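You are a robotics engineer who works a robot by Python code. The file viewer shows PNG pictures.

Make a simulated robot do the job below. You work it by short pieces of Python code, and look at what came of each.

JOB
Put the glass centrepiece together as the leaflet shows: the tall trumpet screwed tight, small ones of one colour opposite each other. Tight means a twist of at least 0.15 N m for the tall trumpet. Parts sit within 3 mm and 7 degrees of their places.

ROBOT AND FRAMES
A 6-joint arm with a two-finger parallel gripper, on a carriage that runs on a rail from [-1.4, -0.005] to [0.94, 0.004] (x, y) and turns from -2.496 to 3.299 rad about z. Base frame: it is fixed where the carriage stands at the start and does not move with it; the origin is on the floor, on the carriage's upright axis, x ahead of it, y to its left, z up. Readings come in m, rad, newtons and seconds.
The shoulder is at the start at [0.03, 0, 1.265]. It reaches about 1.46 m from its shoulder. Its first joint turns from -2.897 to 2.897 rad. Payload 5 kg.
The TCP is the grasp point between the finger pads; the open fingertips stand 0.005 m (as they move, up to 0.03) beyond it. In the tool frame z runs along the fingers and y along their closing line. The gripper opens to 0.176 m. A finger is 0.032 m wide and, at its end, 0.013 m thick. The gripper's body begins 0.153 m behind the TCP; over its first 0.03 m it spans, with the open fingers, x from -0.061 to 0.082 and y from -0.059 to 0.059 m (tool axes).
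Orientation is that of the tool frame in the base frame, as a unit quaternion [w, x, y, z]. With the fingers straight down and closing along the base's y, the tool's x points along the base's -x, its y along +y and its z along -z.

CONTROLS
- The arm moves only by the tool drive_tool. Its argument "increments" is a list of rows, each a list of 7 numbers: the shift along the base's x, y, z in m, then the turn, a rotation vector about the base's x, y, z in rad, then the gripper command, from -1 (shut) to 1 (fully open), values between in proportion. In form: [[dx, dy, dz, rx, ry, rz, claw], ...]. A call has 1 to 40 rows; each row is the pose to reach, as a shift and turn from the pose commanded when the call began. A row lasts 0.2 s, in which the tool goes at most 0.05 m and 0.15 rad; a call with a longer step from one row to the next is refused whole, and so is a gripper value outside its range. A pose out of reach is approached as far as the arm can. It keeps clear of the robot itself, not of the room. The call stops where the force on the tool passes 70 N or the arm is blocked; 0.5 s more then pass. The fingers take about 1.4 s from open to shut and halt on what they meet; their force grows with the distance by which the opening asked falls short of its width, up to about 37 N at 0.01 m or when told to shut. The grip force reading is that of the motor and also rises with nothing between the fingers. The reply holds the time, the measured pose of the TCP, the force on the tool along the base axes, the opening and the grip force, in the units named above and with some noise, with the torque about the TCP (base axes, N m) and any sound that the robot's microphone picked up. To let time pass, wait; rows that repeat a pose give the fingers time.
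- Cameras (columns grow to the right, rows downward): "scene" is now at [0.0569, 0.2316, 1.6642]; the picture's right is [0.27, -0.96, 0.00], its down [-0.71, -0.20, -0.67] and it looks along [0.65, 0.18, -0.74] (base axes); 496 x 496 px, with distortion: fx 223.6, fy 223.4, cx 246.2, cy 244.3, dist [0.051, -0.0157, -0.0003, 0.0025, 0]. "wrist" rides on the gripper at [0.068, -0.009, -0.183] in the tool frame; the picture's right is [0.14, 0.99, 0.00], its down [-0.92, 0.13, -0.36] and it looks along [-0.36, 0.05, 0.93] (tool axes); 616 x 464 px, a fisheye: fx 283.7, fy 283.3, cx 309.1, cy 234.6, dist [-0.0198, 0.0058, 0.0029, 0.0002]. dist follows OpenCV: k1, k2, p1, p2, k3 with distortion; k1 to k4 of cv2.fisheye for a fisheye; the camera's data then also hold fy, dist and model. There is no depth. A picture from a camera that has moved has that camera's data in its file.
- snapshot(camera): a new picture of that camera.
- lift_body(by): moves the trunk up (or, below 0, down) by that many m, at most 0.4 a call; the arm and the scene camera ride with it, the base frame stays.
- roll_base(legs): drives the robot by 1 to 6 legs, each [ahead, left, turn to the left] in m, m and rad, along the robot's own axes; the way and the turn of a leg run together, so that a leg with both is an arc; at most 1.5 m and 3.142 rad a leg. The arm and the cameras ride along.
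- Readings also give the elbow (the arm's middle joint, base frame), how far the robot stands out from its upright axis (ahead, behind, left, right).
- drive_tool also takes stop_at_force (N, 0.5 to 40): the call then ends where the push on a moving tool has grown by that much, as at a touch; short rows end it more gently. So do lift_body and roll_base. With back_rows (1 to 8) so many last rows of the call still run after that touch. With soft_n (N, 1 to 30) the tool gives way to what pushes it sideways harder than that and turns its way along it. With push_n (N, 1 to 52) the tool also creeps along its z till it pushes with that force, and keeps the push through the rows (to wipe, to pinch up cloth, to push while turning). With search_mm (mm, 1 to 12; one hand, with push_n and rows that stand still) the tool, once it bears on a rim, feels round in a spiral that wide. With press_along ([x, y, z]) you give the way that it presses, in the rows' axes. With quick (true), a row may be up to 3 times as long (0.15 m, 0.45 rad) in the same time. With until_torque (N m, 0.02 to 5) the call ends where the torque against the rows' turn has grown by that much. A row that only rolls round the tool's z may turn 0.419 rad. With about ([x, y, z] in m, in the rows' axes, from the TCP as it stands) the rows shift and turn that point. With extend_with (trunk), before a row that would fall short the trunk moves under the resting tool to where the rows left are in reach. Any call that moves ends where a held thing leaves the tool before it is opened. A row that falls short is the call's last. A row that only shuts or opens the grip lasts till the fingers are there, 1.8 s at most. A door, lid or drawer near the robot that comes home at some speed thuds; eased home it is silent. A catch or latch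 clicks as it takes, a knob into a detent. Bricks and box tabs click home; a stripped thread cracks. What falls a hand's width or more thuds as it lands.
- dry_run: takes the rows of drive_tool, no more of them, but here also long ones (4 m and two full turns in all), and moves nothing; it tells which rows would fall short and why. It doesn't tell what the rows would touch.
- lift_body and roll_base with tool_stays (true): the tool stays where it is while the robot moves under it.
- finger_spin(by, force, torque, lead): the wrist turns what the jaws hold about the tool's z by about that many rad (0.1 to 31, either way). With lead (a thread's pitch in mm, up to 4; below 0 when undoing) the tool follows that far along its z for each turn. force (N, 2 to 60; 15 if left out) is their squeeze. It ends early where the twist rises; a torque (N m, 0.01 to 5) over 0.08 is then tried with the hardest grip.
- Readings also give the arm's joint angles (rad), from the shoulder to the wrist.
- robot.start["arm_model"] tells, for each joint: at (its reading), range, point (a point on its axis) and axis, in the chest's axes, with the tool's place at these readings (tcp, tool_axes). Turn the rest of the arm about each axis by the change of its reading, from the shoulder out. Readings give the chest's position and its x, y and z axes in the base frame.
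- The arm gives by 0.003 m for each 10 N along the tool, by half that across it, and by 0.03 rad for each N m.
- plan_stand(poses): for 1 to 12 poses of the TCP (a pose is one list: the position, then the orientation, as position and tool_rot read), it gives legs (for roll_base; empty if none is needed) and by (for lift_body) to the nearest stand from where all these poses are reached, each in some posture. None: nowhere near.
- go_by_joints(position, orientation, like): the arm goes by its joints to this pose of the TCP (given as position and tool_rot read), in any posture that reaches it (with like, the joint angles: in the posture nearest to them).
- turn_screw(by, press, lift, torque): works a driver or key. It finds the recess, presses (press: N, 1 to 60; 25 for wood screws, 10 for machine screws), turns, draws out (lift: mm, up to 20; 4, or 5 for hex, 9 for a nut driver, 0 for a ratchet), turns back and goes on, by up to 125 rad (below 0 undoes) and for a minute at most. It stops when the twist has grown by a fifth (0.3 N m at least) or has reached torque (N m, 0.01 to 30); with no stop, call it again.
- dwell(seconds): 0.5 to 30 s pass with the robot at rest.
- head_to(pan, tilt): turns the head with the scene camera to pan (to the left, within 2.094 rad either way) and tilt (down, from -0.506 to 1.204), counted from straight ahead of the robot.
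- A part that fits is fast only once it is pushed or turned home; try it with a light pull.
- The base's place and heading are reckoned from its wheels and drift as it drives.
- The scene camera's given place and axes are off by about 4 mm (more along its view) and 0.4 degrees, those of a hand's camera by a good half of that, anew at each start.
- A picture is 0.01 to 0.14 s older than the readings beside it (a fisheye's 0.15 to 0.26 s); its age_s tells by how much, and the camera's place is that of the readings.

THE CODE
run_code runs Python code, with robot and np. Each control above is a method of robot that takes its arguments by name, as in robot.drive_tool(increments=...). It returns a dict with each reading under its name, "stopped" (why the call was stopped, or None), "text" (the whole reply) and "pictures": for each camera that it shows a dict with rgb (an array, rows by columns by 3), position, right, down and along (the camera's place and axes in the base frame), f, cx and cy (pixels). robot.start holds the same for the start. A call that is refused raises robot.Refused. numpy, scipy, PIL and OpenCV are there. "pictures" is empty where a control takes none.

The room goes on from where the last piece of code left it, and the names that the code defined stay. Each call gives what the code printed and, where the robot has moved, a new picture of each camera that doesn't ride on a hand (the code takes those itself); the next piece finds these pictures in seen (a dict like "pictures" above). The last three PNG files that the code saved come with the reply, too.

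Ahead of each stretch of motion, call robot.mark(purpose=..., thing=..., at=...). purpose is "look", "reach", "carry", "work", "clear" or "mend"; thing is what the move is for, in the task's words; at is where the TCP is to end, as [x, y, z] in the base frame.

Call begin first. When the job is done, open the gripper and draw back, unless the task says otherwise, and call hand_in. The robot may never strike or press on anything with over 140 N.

Request:
begin()

```text
The code runs in /workdir/runs/start0.
time: 0.0
position: [0.654, -0.1971, 1.0954]
tool_rot: [0.001, 0.0, 1.0, -0.001]
force: [0.3, -0.3, -0.6]
wrist_torque: [0.03, 0.02, 0.01]
width: 0.1762
finger_force: 0.1
joint angles: [0.305, 0.527, 0.0, 2.053, 0.0, 0.56, -0.305]
elbow: [0.3785, -0.1074, 1.8044]
trunk travel left (down, up): [-0.232, 0.118]
robot x, y, heading: [-0.0003, 0.0018, 0.002]
stands out: [1.171, 1.63, 0.369, 0.316]
chest position: [-0.0005, 0.0007, 1.2647]
chest axes: [[1.0, 0.0, 0.0], [0.0, 1.0, 0.0], [0.0, 0.0, 1.0]]
head pan, tilt: [0.274, 0.834]
at 0 s; pictures: scene
```

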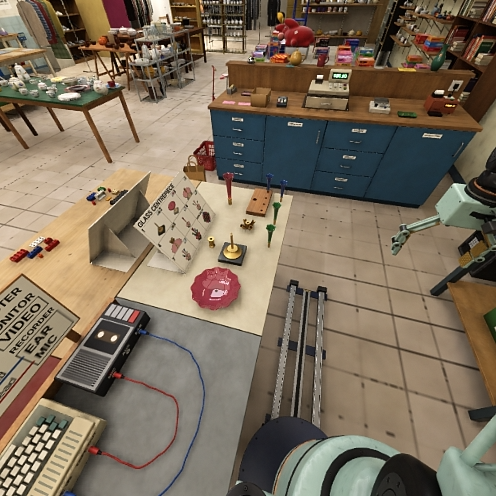

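```python
import json, cv2
from PIL import Image
s=robot.start
for k,v in s.items():
    if k not in('pictures',): print(k, v)
p=s['pictures']['scene']
print({k:v for k,v in p.items() if k!='rgb'})
def crop(p,x0,y0,x1,y1,sc,name):
    im=Image.fromarray(np.asarray(p['rgb'] if isinstance(p,dict) else p).astype(np.uint8)).crop((x0,y0,x1,y1))
    im=im.resize((int((x1-x0)*sc),int((y1-y0)*sc)),Image.LANCZOS); im.save(name)
crop(p,120,150,310,340,6,'a.png')
w=robot.snapshot(camera='wrist')
print(w['text'])
pw=w['pictures']['wrist']
print({k:v for k,v in pw.items() if k!='rgb'})
crop(pw,0,0,616,464,2,'b.png')
```

```text
stopped None
text time: 0.0
position: [0.654, -0.1971, 1.0954]
tool_rot: [0.001, 0.0, 1.0, -0.001]
force: [0.3, -0.3, -0.6]
wrist_torque: [0.03, 0.02, 0.01]
width: 0.1762
finger_force: 0.1
joint angles: [0.305, 0.527, 0.0, 2.053, 0.0, 0.56, -0.305]
elbow: [0.3785, -0.1074, 1.8044]
trunk travel left (down, up): [-0.232, 0.118]
robot x, y, heading: [-0.0003, 0.0018, 0.002]
stands out: [1.171, 1.63, 0.369, 0.316]
chest position: [-0.0005, 0.0007, 1.2647]
chest axes: [[1.0, 0.0, 0.0], [0.0, 1.0, 0.0], [0.0, 0.0, 1.0]]
head pan, tilt: [0.274, 0.834]
time 0.0
position [0.654, -0.1971, 1.0954]
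tool_rot [0.001, 0.0, 1.0, -0.001]
force [0.3, -0.3, -0.6]
wrist_torque [0.03, 0.02, 0.01]
width 0.1762
finger_force 0.1
joint angles [0.305, 0.527, 0.0, 2.053, 0.0, 0.56, -0.305]
elbow [0.3785, -0.1074, 1.8044]
trunk travel left (down, up) [-0.232, 0.118]
robot x, y, heading [-0.0003, 0.0018, 0.002]
stands out [1.171, 1.63, 0.369, 0.316]
chest position [-0.0005, 0.0007, 1.2647]
chest axes [[1.0, 0.0, 0.0], [0.0, 1.0, 0.0], [0.0, 0.0, 1.0]]
head pan, tilt [0.274, 0.834]
arm_model {'at': [0.30491, 0.52796, 0.0, 2.05268, -0.00017, 0.56112, -0.30473], 'range': [[-2.86234, 2.86234], [-1.46608, 2.05949], [0.0, 0.0], [0.03491, 2.56563], [-2.86234, 2.86234], [-2.00713, 2.00713], [-3.00197, 3.00197]], 'point': [[0.03, 0.0, -0.178], [0.03, 0.0, 0.0], [0.1237, -0.0295, 0.1683], [0.3792, -0.1099, 0.5385], [0.492, -0.1454, 0.435], [0.6543, -0.1964, 0.1641], [0.6543, -0.1964, 0.0941]], 'axis': [[0.0, 0.0, -1.0], [0.3001, 0.9539, 0.0], [0.0, 0.0, 0.0], [0.3001, 0.9539, 0.0], [0.5075, -0.1597, -0.8467], [0.2999, 0.954, -0.0001], [-0.0001, -0.0001, -1.0]], 'slides': [False, False, False, False, False, False, False], 'tcp': [0.6543, -0.1965, -0.1689], 'tool_axes': [[-1.0, 0.0, 0.0001], [0.0, 1.0, -0.0001], [-0.0001, -0.0001, -1.0]]}
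{'position': array([0.0569, 0.2316, 1.6642]), 'right': array([ 0.2698, -0.9629,  0.    ]), 'down': array([-0.713 , -0.1998, -0.6721]), 'along': array([ 0.6472,  0.1813, -0.7405]), 'f': 223.6, 'cx': 246.2, 'cy': 244.3, 'fy': 223.4, 'dist': array([ 0.051 , -0.0157, -0.0003,  0.0025,  0.    ]), 'model': 'radial', 'age_s': 0.124}
taken
{'position': array([ 0.5871, -0.2054,  1.2789]), 'right': array([-0.1373,  0.9905, -0.0013]), 'down': array([0.9232, 0.1285, 0.3621]), 'along': array([ 0.3589,  0.0485, -0.9321]), 'f': 283.7, 'cx': 309.1, 'cy': 234.6, 'fy': 283.3, 'dist': array([-0.0198,  0.0058,  0.0029,  0.0002]), 'model': 'fisheye', 'age_s': 0.203}
at 0 s; pictures: a.png, b.png
```

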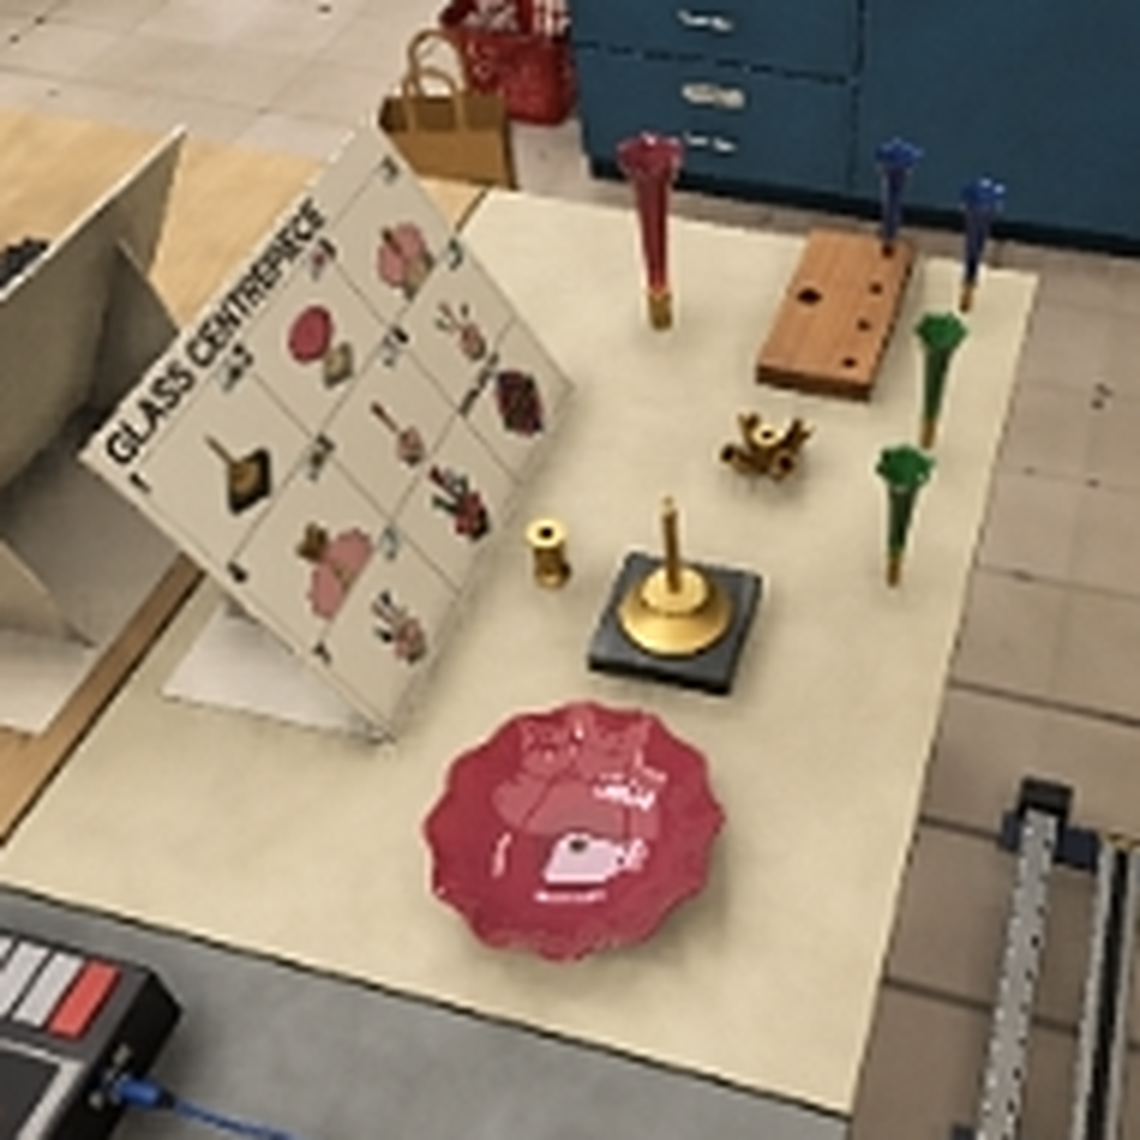

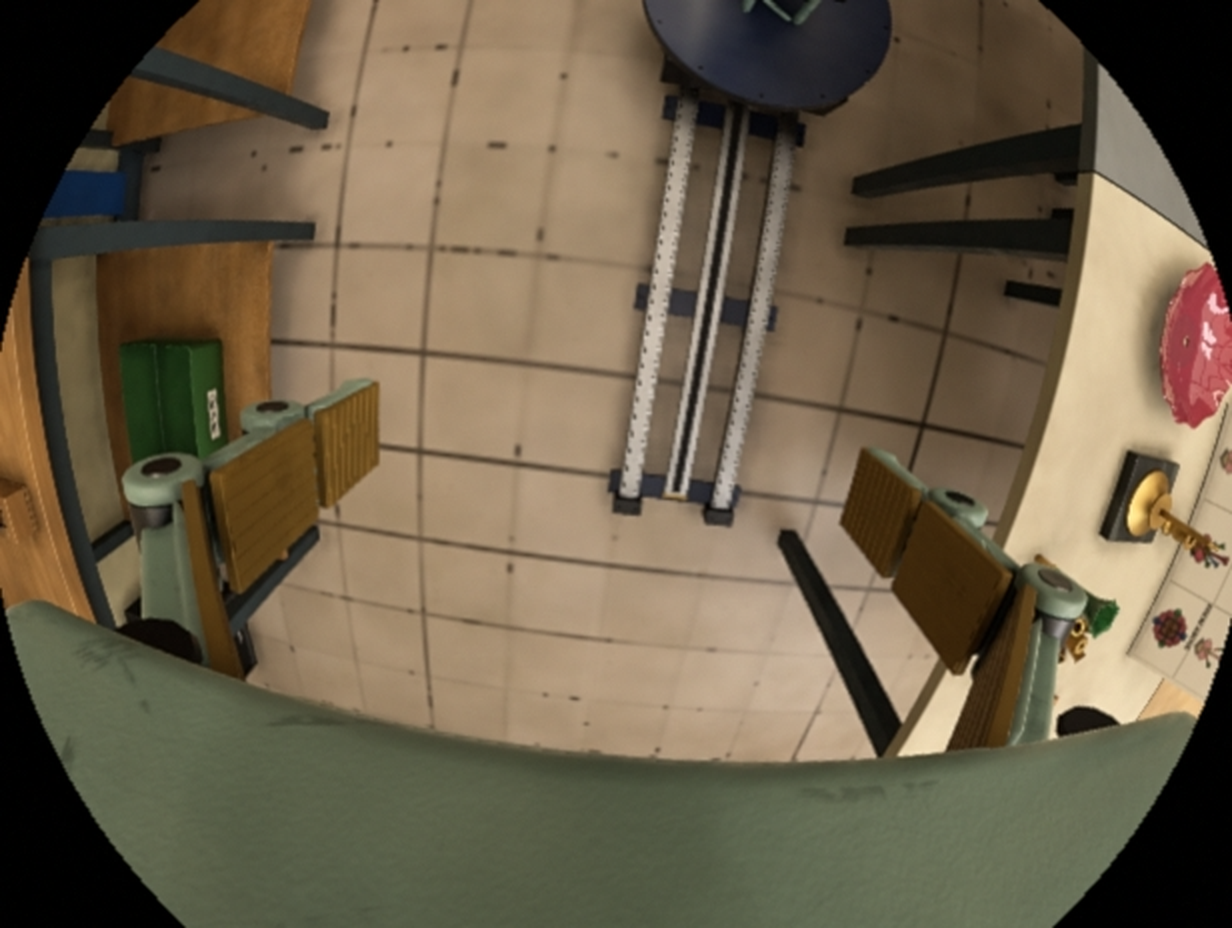

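```python
from scipy.spatial.transform import Rotation as Rot
from scipy.optimize import least_squares
def Kof(p): return np.array([[p['f'],0,p['cx']],[0,p.get('fy',p['f']),p['cy']],[0,0,1.]])
def Rof(p):
    R=np.array([p['right'],p['down'],p['along']],float).T
    u,_,vt=np.linalg.svd(R); return u@vt
def ray(p,uv):
    uv=np.array(uv,float).reshape(-1,1,2)
    if p['model']=='fisheye':
        xd=(uv[:,0,0]-p['cx'])/p['f']; yd=(uv[:,0,1]-p['cy'])/p['fy']
        td=np.hypot(xd,yd); t=td.copy(); k=p['dist']
        for _ in range(30): t=td/(1+k[0]*t**2+k[1]*t**4+k[2]*t**6+k[3]*t**8)
        s=np.sin(t)/np.maximum(td,1e-12)
        d=np.c_[xd*s,yd*s,np.cos(t)]
    else:
        n=cv2.undistortPoints(uv,Kof(p),np.array(p['dist'],float))[:,0]
        d=np.c_[n,np.ones(len(n))]
    d=d@Rof(p).T; d/=np.linalg.norm(d,axis=1)[:,None]
    return d if len(d)>1 else d[0]
def proj(p,X):
    X=np.array(X,float).reshape(-1,3); c=(X-p['position'])@Rof(p)
    if p['model']=='fisheye':
        r=np.hypot(c[:,0],c[:,1]); t=np.arctan2(r,c[:,2]); k=p['dist']
        td=t*(1+k[0]*t**2+k[1]*t**4+k[2]*t**6+k[3]*t**8); s=td/np.maximum(r,1e-12)
        o=np.c_[p['cx']+p['f']*c[:,0]*s,p['cy']+p['fy']*c[:,1]*s]
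    else:
        o=cv2.projectPoints(c,np.zeros(3),np.zeros(3),Kof(p),np.array(p['dist'],float))[0][:,0]
    return o if len(o)>1 else o[0]
def onz(p,uv,z):
    d=ray(p,uv); o=np.array(p['position']); 
    if d.ndim==1: return o+d*(z-o[2])/d[2]
    return o+d*((z-o[2])/d[:,2])[:,None]
def tri(obs):
    A=np.zeros((3,3));b=np.zeros(3)
    for p,uv in obs:
        d=ray(p,uv); M=np.eye(3)-np.outer(d,d); A+=M; b+=M@p['position']
    X=np.linalg.solve(A,b)
    return X,[np.round(proj(p,X)-uv,1) for p,uv in obs]
def snap(cam,n=1):
    ps=[robot.snapshot(camera=cam)['pictures'][cam] for _ in range(n)]
    p=dict(ps[-1]); p['rgb']=np.mean([q['rgb'].astype(float) for q in ps],0)
    for k in('position','right','down','along'): p[k]=np.mean([q[k] for q in ps],0)
    return p
np.set_printoptions(precision=4,suppress=True,linewidth=150)
import time
t=time.time()
S0=snap('scene',6); W0=snap('wrist',4); print(time.time()-t)
def s_(x,y): return (120+x/6-0.5,150+y/6-0.5)
def w_(x,y): return (x/2-0.5,y/2-0.5)
print('table corner',tri([(S0,s_(851,1115)),(W0,w_(1095,173))]))
print('plinth near right top',tri([(S0,s_(730,681)),(W0,w_(1137,453))]))
print('plinth far right top',tri([(S0,s_(762,572)),(W0,w_(1111,538))]))
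print('dish hole',tri([(S0,s_(578,846)),(W0,w_(1186,341))]))
print('leaflet corner',tri([(S0,s_(574,386)),(W0,w_(1130,654))]))
crop(S0,130,165,220,280,10,'a.png')
crop(S0,200,165,300,275,10,'b.png')
crop(W0,496,110,616,380,4,'c.png')
```

```text
5.905677080154419
table corner (array([0.3702, 0.2611, 0.8201]), [array([0.2, 0.4]), array([0.3, 0.5])])
plinth near right top (array([0.6533, 0.4222, 0.841 ]), [array([0.1, 0.8]), array([0.5, 1.5])])
plinth far right top (array([0.7631, 0.4276, 0.8464]), [array([0.1, 0.9]), array([0.5, 1.7])])
dish hole (array([0.4976, 0.489 , 0.8244]), [array([0.1, 0.5]), array([0.3, 0.7])])
leaflet corner (array([0.9629, 0.6706, 0.8289]), [array([-0. ,  0.5]), array([0.1, 0.8])])
at 0 s; pictures: a.png, b.png, c.png
```

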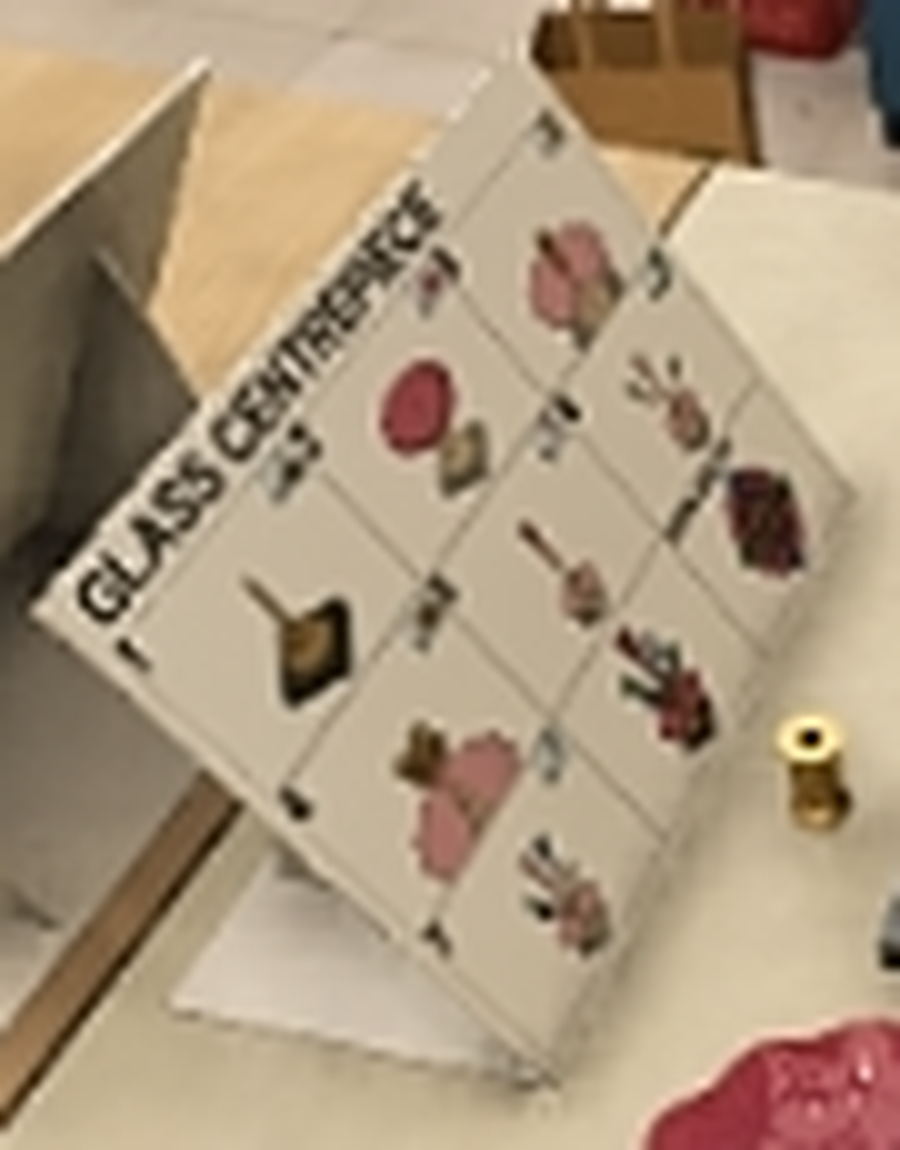

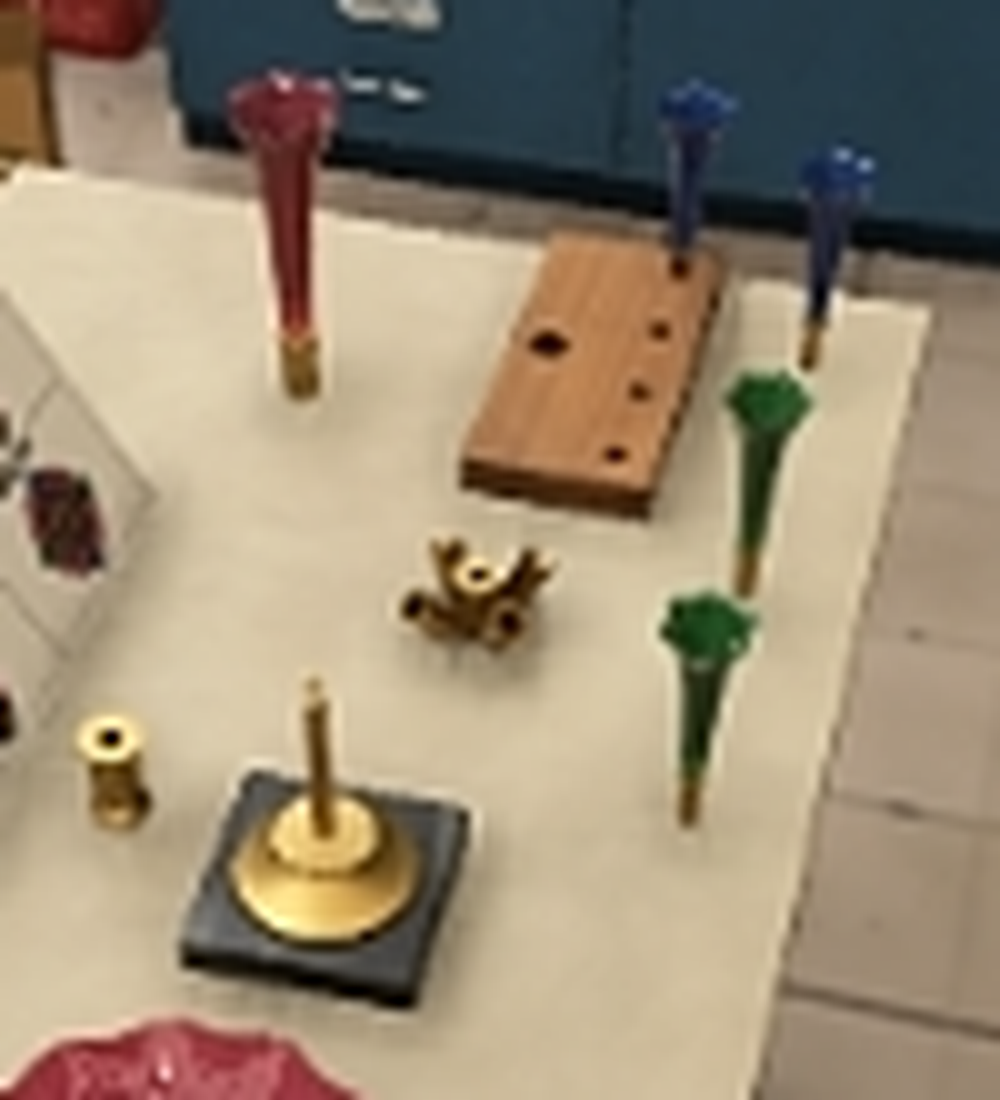

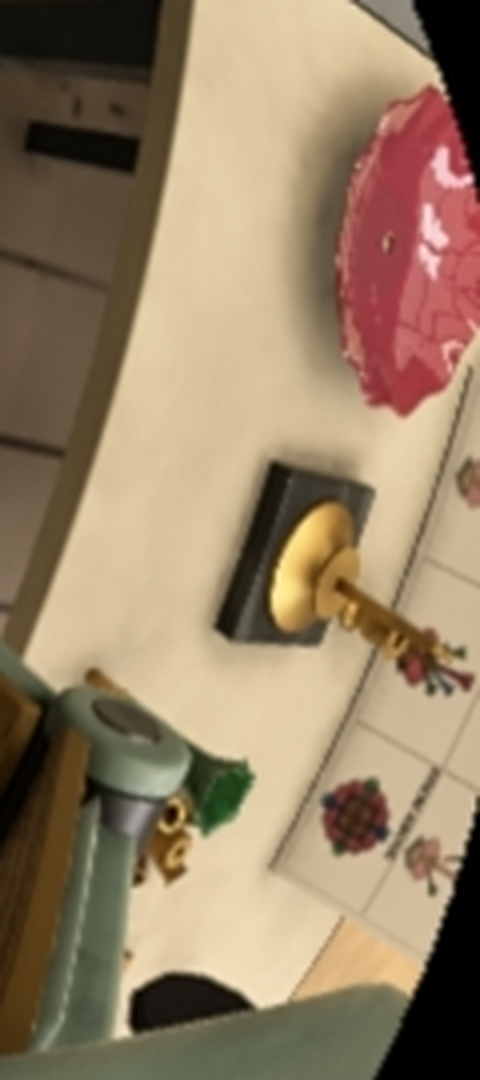

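```python
def b_(x,y): return (200+x/10-0.5,165+y/10-0.5)
ZT=0.82
def height(p,uv,xy):
    d=ray(p,uv);o=p['position']; t=np.dot(np.array(xy[:2])-o[:2],d[:2])/np.dot(d[:2],d[:2]); return o+t*d
for n,b,t_ in [('tall',(302,388),(285,100)),('blue2',(808,365),(838,172)),('green2',(745,592),(768,400)),('green1',(687,820),(708,628)),('spacer',(120,805),(110,738)),('crown',(478,640),(478,574))]:
    B=onz(S0,b_(*b),ZT); print(n,B,height(S0,b_(*t_),B))
for n,b in [('rack nl',(462,485)),('rack nr',(648,518))]: print(n,onz(S0,b_(*b),ZT))
print(height(S0,b_(650,490),onz(S0,b_(648,518),ZT)))
for b in [(680,268),(660,330),(638,392),(615,455),(548,343),(725,250),(555,235)]: print(onz(S0,b_(*b),0.845))
B=onz(S0,b_(680,268),0.845);print('blue1',height(S0,b_(697,105),B))
for b in [(182,942),(415,985),(470,812),(248,772)]: print('plinth',onz(S0,b_(*b),0.838))
c=np.mean([onz(S0,b_(*b),0.838) for b in [(182,942),(415,985),(470,812),(248,772)]],0);print(c,height(S0,b_(316,685),c),height(S0,b_(324,830),c))
for b in [(425,828),(724,820),(580,702),(565,960)]: print('dish',onz(S0,s_(*b),0.855))
for b in [(393,742),(574,386)]: print('leaf',onz(S0,s_(*b),0.82))
for b in [(1038,275),(490,192),(851,1115)]: print('table',onz(S0,s_(*b),0.82))
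d=ray(S0,s_(80,455)); x0=onz(S0,s_(393,742),0.82)[0]; print(S0['position']+d*(x0-S0['position'][0])/d[0])
d=ray(S0,s_(366,118)); x0=onz(S0,s_(574,386),0.82)[0]; print(S0['position']+d*(x0-S0['position'][0])/d[0])
```

```text
tall [1.0933 0.6267 0.82  ] [1.0938 0.6254 1.0135]
blue2 [1.1984 0.3335 0.82  ] [1.1985 0.3322 0.9546]
green2 [0.9853 0.3314 0.82  ] [0.9852 0.3321 0.9523]
green1 [0.8102 0.3273 0.82  ] [0.8102 0.3274 0.9531]
spacer [0.7425 0.6069 0.82  ] [0.7428 0.6062 0.8691]
crown [0.9084 0.4639 0.82  ] [0.9083 0.4641 0.8682]
rack nl [1.0316 0.5078 0.82  ]
rack nr [1.032  0.3969 0.82  ]
[1.032  0.3971 0.8407]
[1.2417 0.425  0.845 ]
[1.1752 0.4231 0.845 ]
[1.1123 0.4225 0.845 ]
[1.0519 0.4223 0.845 ]
[1.1444 0.4855 0.845 ]
[1.2683 0.4017 0.845 ]
[1.2559 0.5094 0.845 ]
blue1 [1.242  0.4233 0.9578]
plinth [0.6544 0.5385 0.838 ]
plinth [0.6596 0.4255 0.838 ]
plinth [0.7704 0.4299 0.838 ]
plinth [0.7663 0.5451 0.838 ]
[0.7127 0.4848 0.838 ] [0.7128 0.4845 0.9674] [0.7124 0.4855 0.8708]
dish [0.4685 0.5876 0.855 ]
dish [0.53   0.3904 0.855 ]
dish [0.5984 0.5231 0.855 ]
dish [0.4035 0.459  0.855 ]
leaf [0.5485 0.6588 0.82  ]
leaf [0.9764 0.6766 0.82  ]
table [1.2764 0.2697 0.82  ]
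table [1.2677 0.8893 0.82  ]
table [0.3713 0.2619 0.82  ]
[0.5485 0.8185 1.0757]
[0.9764 0.835  1.0753]
at 0 s; pictures: none, as the robot has not moved
```

```python
AM=robot.start['arm_model']
q_at=np.array(AM['at']);PT=np.array(AM['point']);AX=np.array(AM['axis']);RG=np.array(AM['range'])
def fk(q,full=False):
    R=np.eye(3);t=np.zeros(3);pts=[]
    for i in range(7):
        pts.append(R@PT[i]+t)
        if i==2: continue
        Ri=Rot.from_rotvec(AX[i]/np.linalg.norm(AX[i])*(q[i]-q_at[i])).as_matrix()
        t=R@(PT[i]-Ri@PT[i])+t;R=R@Ri
    p=R@np.array(AM['tcp'])+t;Rt=R@np.array(AM['tool_axes']).T
    return (p,Rt,np.array(pts)) if full else (p,Rt)
IDX=[0,1,3,4,5,6]
def ik(p,R,chest,head,q0):
    Rc=Rot.from_euler('z',head).as_matrix(); pl=Rc.T@(np.array(p)-chest);Rl=Rc.T@R
    def f(x):
        q=np.zeros(7);q[IDX]=x;a,b=fk(q);return np.r_[a-pl,0.3*Rot.from_matrix(b@Rl.T).as_rotvec()]
    r=least_squares(f,np.clip(np.array(q0)[IDX],RG[IDX,0]+1e-3,RG[IDX,1]-1e-3),bounds=(RG[IDX,0],RG[IDX,1]))
    q=np.zeros(7);q[IDX]=r.x;return q,np.linalg.norm(r.fun)
def Rq(q): return Rot.from_quat([q[1],q[2],q[3],q[0]]).as_matrix()
def qR(R):
    x,y,z,w=Rot.from_matrix(R).as_quat();return [w,x,y,z]
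def unit(v): v=np.array(v,float);return v/np.linalg.norm(v)
def Rzx(z,x):
    z=unit(z);x=np.array(x,float);x=unit(x-z*(x@z));return np.c_[x,np.cross(z,x),z]
def hz(a): return np.array([np.cos(a),np.sin(a),0.])
UP=np.array([0,0,1.])
def Rdown(a): return Rzx(-UP,-hz(a))
poses={}
for a in (0,0.35):
    z=hz(a)*np.sin(0.9)-UP*np.cos(0.9); R=Rzx(z,hz(a-np.pi/2))
    poses['dish%.2f'%a]=(np.array([0.499,0.489,0.86])-0.105*hz(a),R)
    poses['dishpre%.2f'%a]=(np.array([0.499,0.489,0.86])-0.105*hz(a)-0.06*z,R)
    poses['dishup%.2f'%a]=(np.array([0.713,0.485,1.03])-0.105*hz(a),R)
poses['spacer']=([0.7425,0.607,0.88],Rdown(1.57))
poses['blue1']=([1.242,0.424,0.96],Rdown(0.4));poses['blue1up']=([1.242,0.424,1.15],Rdown(0.4))
poses['tall']=([1.093,0.627,1.2],Rdown(0.6))
poses['tallon']=([0.713,0.485,1.18],Rdown(0.6))
for k in range(4):
    a=0.9+k*np.pi/2; ax=hz(a)*0.5+UP*0.866
    poses['s%d'%k]=(np.array([0.713,0.485,0.94])+0.02*hz(a)+0.16*ax,Rzx(-ax,-hz(0.8)))
for bx in (0.22,0.28):
    print(bx)
    for n,(p,R) in poses.items():
        q,e=ik(p,R,np.array([bx,0,1.265]),1.1,q_at);print('  ',n,np.round(q,2),round(e,4))
r=robot.plan_stand(poses=[list(map(float,list(p)+qR(R))) for n,(p,R) in list(poses.items())[3:]][:12]);print(r)
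```

```text
0.22
   dish0.00 [-0.69  1.09  0.    2.41 -1.66  0.88  2.04] 0.0
   dishpre0.00 [-0.78  1.02  0.    2.41 -1.5   0.84  1.94] 0.0
   dishup0.00 [-0.23  0.75  0.    2.49 -1.89  0.93  1.7 ] 0.0
   dish0.35 [-0.72  1.2   0.    2.57 -2.    1.07  2.25] 0.0284
   dishpre0.35 [-0.85  1.12  0.    2.57 -1.82  0.97  2.17] 0.0408
   dishup0.35 [-0.12  0.73  0.    2.57  0.93 -0.93 -1.51] 0.0568
   spacer [ 0.25  0.91  0.    1.82  0.    0.41 -0.72] 0.0
   blue1 [ 0.72  1.25  0.    0.7   0.    1.19 -0.02] 0.0
   blue1up [ 0.72  1.15  0.    0.53  0.    1.46 -0.02] 0.0
   tall [0.49 1.02 0.   0.72 0.   1.4  0.01] 0.0
   tallon [0.34 0.44 0.   1.97 0.   0.73 0.16] 0.0
   s0 [ 0.3   0.9   0.    1.36 -0.05  1.4   0.04] 0.0
   s1 [-0.06  0.63  0.    2.02 -0.75  0.79  0.97] 0.0
   s2 [ 0.43  0.43  0.    2.57 -0.35 -0.34  0.24] 0.0175
   s3 [ 0.7   0.7   0.    1.86  0.58  0.94 -0.84] 0.0
0.28
   dish0.00 [-0.81  1.09  0.    2.38 -1.51  0.84  1.99] 0.0
   dishpre0.00 [-0.89  1.01  0.    2.37 -1.34  0.82  1.87] 0.0
   dishup0.00 [-0.35  0.75  0.    2.52 -1.78  0.92  1.73] 0.0
   dish0.35 [-0.87  1.18  0.    2.57 -1.92  1.    2.28] 0.017
   dishpre0.35 [-0.99  1.1   0.    2.57 -1.74  0.91  2.19] 0.0248
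   dishup0.35 [-0.29  0.73  0.    2.57 -2.01  0.92  1.63] 0.0676
   spacer [ 0.19  0.89  0.    1.91  0.    0.35 -0.66] 0.0
   blue1 [ 0.7   1.13  0.    1.    0.    1.01 -0.  ] 0.0
   blue1up [ 0.7   0.99  0.    0.9   0.    1.26 -0.  ] 0.0
   tall [0.46 0.9  0.   0.98 0.   1.26 0.04] 0.0
   tallon [0.27 0.39 0.   2.07 0.   0.69 0.23] 0.0
   s0 [ 0.25  0.85  0.    1.49 -0.03  1.33  0.08] 0.0
   s1 [-0.15  0.61  0.    2.07 -0.72  0.79  1.04] 0.0
   s2 [ 0.32  0.39  0.    2.57 -0.28 -0.23  0.27] 0.0467
   s3 [ 0.66  0.64  0.    1.99  0.63  0.86 -0.88] 0.0
{'stopped': None, 'text': 'legs: None\nby: None', 'legs': None, 'by': None, 'pictures': {}}
at 0 s; pictures: scene
```

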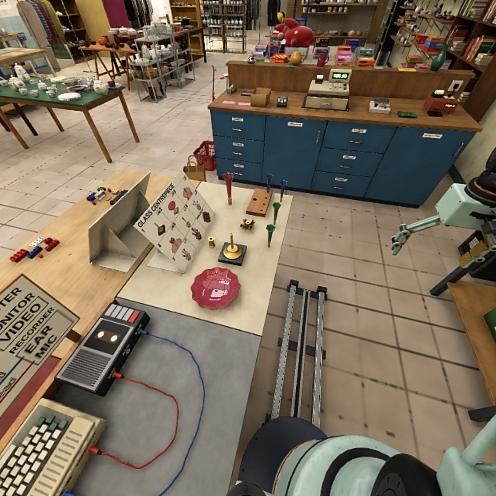

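```python
for e in (0.035,0.15,0.3,0.5,2.4,2.5656):
    q=q_at.copy();q[3]=e;_,_,pts=fk(q,True);print(e,np.linalg.norm(pts[5]-pts[1]))
for bx in (0.12,0.17,0.19):
    print(bx)
    for n,(p,R) in poses.items():
        q,e=ik(p,R,np.array([bx,0,1.265]),1.05,q_at);print('  ',n,np.round(q,2),round(e,4))
```

```text
0.035 1.1214451726591976
0.15 1.1237109220713506
0.3 1.1212258150186927
0.5 1.1083643663766025
2.4 0.517396806799424
2.5656 0.43936371282210424
0.12
   dish0.00 [-0.52  1.1   0.    2.43 -1.86  0.96  2.05] 0.0
   dishpre0.00 [-0.63  1.03  0.    2.45 -1.73  0.91  2.  ] 0.0
   dishup0.00 [-0.09  0.75  0.    2.42 -2.03  0.91  1.61] 0.0
   dish0.35 [-0.5   1.2   0.    2.57  0.97 -1.2  -0.98] 0.0347
   dishpre0.35 [-0.64  1.13  0.    2.57 -1.99  1.08  2.11] 0.0554
   dishup0.35 [ 0.08  0.74  0.    2.57  0.61 -1.   -1.48] 0.0236
   spacer [ 0.29  0.97  0.    1.63  0.    0.54 -0.81] 0.0
   blue1 [ 0.7   1.48  0.    0.16  0.    1.41 -0.05] 0.0355
   blue1up [ 0.7   1.31  0.    0.16  0.    1.54 -0.05] 0.0489
   tall [ 0.49  1.27  0.    0.16  0.    1.65 -0.04] 0.0261
   tallon [0.38 0.53 0.   1.8  0.   0.81 0.07] 0.0
   s0 [ 0.32  1.01  0.    1.11 -0.08  1.54 -0.03] 0.0
   s1 [ 0.01  0.67  0.    1.92 -0.77  0.79  0.84] 0.0
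   s2 [ 0.5   0.49  0.    2.45 -0.55 -0.34  0.33] 0.0
   s3 [ 0.69  0.79  0.    1.62  0.51  1.07 -0.78] 0.0
0.17
   dish0.00 [-0.63  1.1   0.    2.42 -1.76  0.92  2.06] 0.0
   dishpre0.00 [-0.73  1.02  0.    2.44 -1.62  0.87  1.98] 0.0
   dishup0.00 [-0.18  0.75  0.    2.46 -1.96  0.93  1.66] 0.0
   dish0.35 [-0.64  1.2   0.    2.57 -2.08  1.14  2.21] 0.0333
   dishpre0.35 [-0.77  1.13  0.    2.57 -1.9   1.02  2.14] 0.0497
   dishup0.35 [-0.05  0.73  0.    2.57  0.77 -0.96 -1.5 ] 0.0425
   spacer [ 0.24  0.94  0.    1.73  0.    0.47 -0.76] 0.0
   blue1 [ 0.69  1.48  0.    0.16  0.    1.49 -0.04] 0.0041
   blue1up [ 0.69  1.31  0.    0.16  0.    1.62 -0.04] 0.0179
   tall [ 0.47  1.21  0.    0.3   0.    1.64 -0.02] 0.0
   tallon [0.33 0.48 0.   1.89 0.   0.77 0.12] 0.0
   s0 [ 0.28  0.95  0.    1.24 -0.07  1.47  0.01] 0.0
   s1 [-0.05  0.65  0.    1.97 -0.76  0.79  0.91] 0.0
   s2 [ 0.45  0.46  0.    2.54 -0.39 -0.39  0.22] 0.0
   s3 [ 0.67  0.74  0.    1.75  0.54  1.   -0.81] 0.0
0.19
   dish0.00 [-0.67  1.1   0.    2.42 -1.72  0.9   2.05] 0.0
   dishpre0.00 [-0.77  1.02  0.    2.43 -1.57  0.86  1.97] 0.0
   dishup0.00 [-0.22  0.75  0.    2.48 -1.93  0.93  1.67] 0.0
   dish0.35 [-0.69  1.2   0.    2.57 -2.05  1.11  2.23] 0.0315
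   dishpre0.35 [-0.83  1.12  0.    2.57 -1.87  1.    2.15] 0.0463
   dishup0.35 [-0.1   0.73  0.    2.57  0.84 -0.94 -1.51] 0.0487
   spacer [ 0.23  0.93  0.    1.76  0.    0.45 -0.75] 0.0
   blue1 [ 0.68  1.35  0.    0.47  0.    1.32 -0.03] 0.0
   blue1up [ 0.68  1.31  0.    0.16  0.    1.66 -0.03] 0.0056
   tall [ 0.46  1.1   0.    0.53  0.    1.51 -0.01] 0.0
   tallon [0.32 0.46 0.   1.93 0.   0.75 0.13] 0.0
   s0 [ 0.27  0.93  0.    1.29 -0.06  1.44  0.02] 0.0
   s1 [-0.07  0.64  0.    1.99 -0.76  0.79  0.93] 0.0
   s2 [ 0.42  0.45  0.    2.57 -0.35 -0.4   0.2 ] 0.0022
   s3 [ 0.66  0.72  0.    1.8   0.55  0.98 -0.82] 0.0
at 0 s; pictures: none, as the robot has not moved
```

```python
robot.mark(purpose='reach',thing='dish',at=[0.696,0.469,1.095])
r=robot.roll_base(legs=[[0.2,0,0],[0,0,1.05]]);print(r['text'])
robot.mark(purpose='look',thing='leaflet and parts of the centrepiece',at=list(r['position']))
r=robot.head_to(pan=-0.6,tilt=0.8);print(r['text'])
last=r
S1=snap('scene',4);W1=snap('wrist',4)
crop(W1,0,0,616,464,2,'a.png')
print({k:v for k,v in W1.items() if k!='rgb'})
```

```text
time: 4.4
position: [0.6987, 0.4653, 1.0966]
tool_rot: [0.001, -0.497, 0.868, -0.001]
force: [0.3, 0.0, -0.2]
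wrist_torque: [0.02, -0.03, -0.01]
width: 0.1762
finger_force: 0.0
joint angles: [0.304, 0.527, 0.0, 2.053, -0.005, 0.56, -0.3]
elbow: [0.4825, 0.27, 1.8041]
trunk travel left (down, up): [-0.232, 0.118]
robot x, y, heading: [0.1968, 0.0003, 1.044]
stands out: [0.722, 1.048, 1.641, 0.905]
chest position: [0.1979, 0.0001, 1.2653]
chest axes: [[0.5067, 0.8622, 0.0], [-0.8622, 0.5067, 0.0], [0.0, 0.0, 1.0]]
head pan, tilt: [0.274, 0.834]
time: 6.0
position: [0.6985, 0.4656, 1.0966]
tool_rot: [0.0, -0.497, 0.868, 0.0]
force: [-0.8, 1.3, -0.9]
wrist_torque: [-0.02, 0.05, -0.01]
width: 0.1762
finger_force: 0.0
joint angles: [0.305, 0.527, 0.0, 2.053, 0.0, 0.56, -0.305]
elbow: [0.4825, 0.27, 1.8041]
trunk travel left (down, up): [-0.232, 0.118]
robot x, y, heading: [0.1968, 0.0003, 1.044]
stands out: [0.722, 1.047, 1.642, 0.905]
chest position: [0.1979, 0.0001, 1.2653]
chest axes: [[0.5063, 0.8623, 0.0], [-0.8623, 0.5063, 0.0], [0.0, 0.0, 1.0]]
head pan, tilt: [-0.602, 0.801]
{'position': array([0.6721, 0.4016, 1.2807]), 'right': array([-0.9238,  0.3828,  0.0004]), 'down': array([0.3569, 0.861 , 0.3623]), 'along': array([ 0.1384,  0.3349, -0.932 ]), 'f': 283.7, 'cx': 309.1, 'cy': 234.6, 'fy': 283.3, 'dist': array([-0.0198,  0.0058,  0.0029,  0.0002]), 'model': 'fisheye', 'age_s': 0.182}
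at 6 s; pictures: scene, a.png
```

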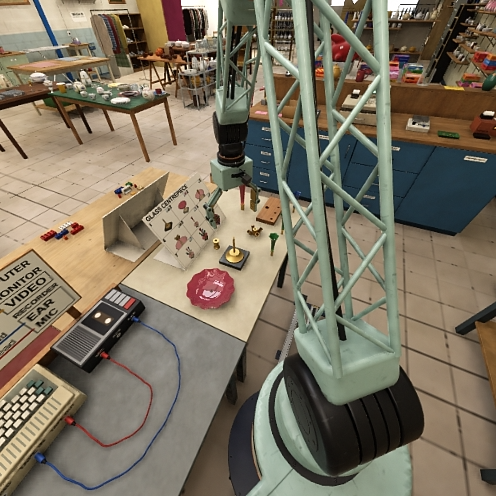

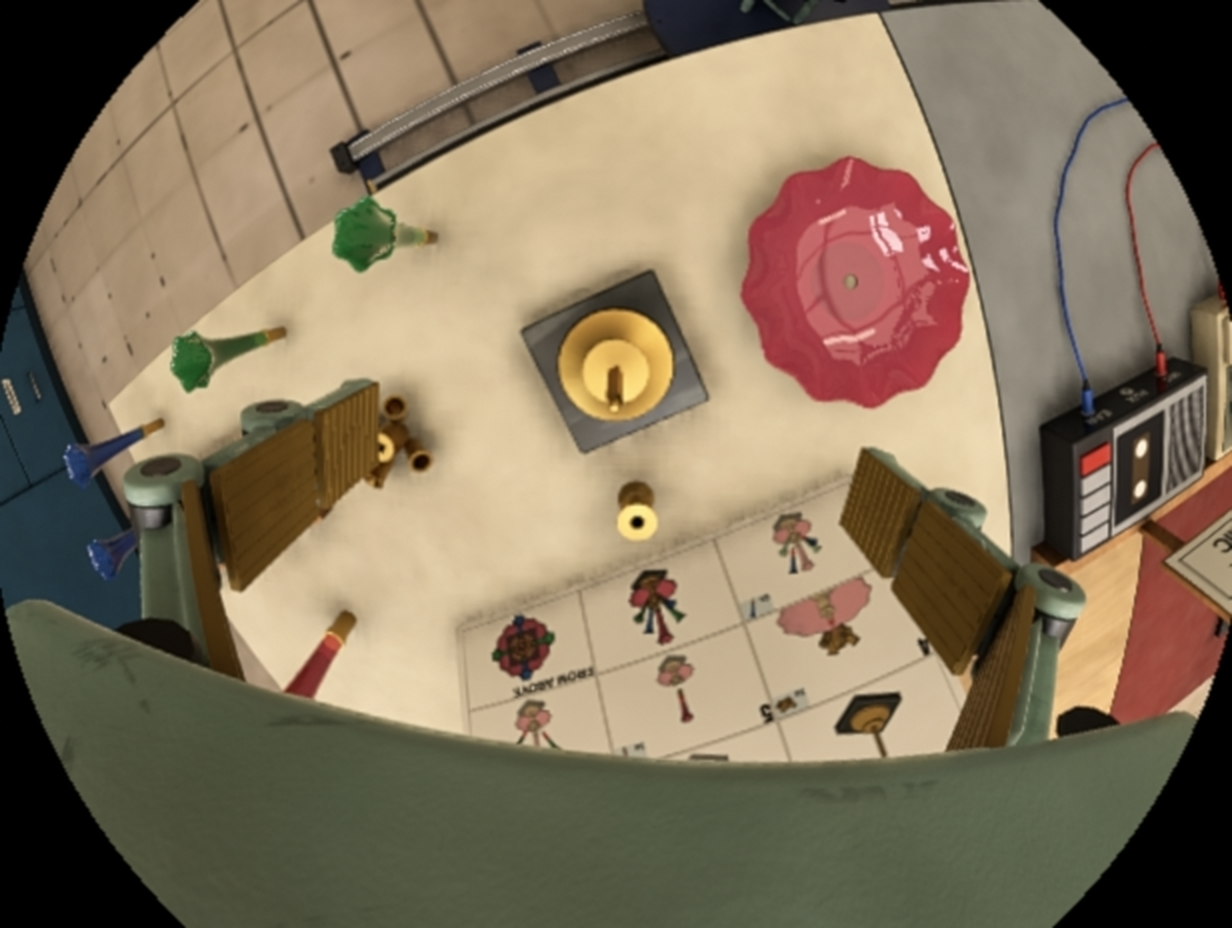

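```python
def rect(p,O,ex,ey,w,h,res,name=None):
    nx,ny=int(w/res),int(h/res)
    u,v=np.meshgrid((np.arange(nx)+.5)*res,(np.arange(ny)+.5)*res)
    X=np.array(O)+u[...,None]*np.array(ex)+v[...,None]*np.array(ey)
    m=proj(p,X.reshape(-1,3)).reshape(ny,nx,2).astype(np.float32)
    im=cv2.remap(np.asarray(p['rgb'],np.float32),m[...,0],m[...,1],cv2.INTER_LANCZOS4)
    im=np.clip(im,0,255).astype(np.uint8)
    if name: Image.fromarray(im).save(name)
    return im
LO=np.array([0.5485,0.8185,1.0757]);Lx=unit([0.428,0.017,0]);Ly=unit([0.006,-0.16,-0.2557])
rect(W1,LO-0.02*Lx,Lx,Ly,0.47,0.32,0.00033,'a.png')
crop(W1,360,70,500,215,8,'b.png')
crop(W1,155,90,365,280,6,'c.png')
```

```text
at 6 s; pictures: a.png, b.png, c.png
```

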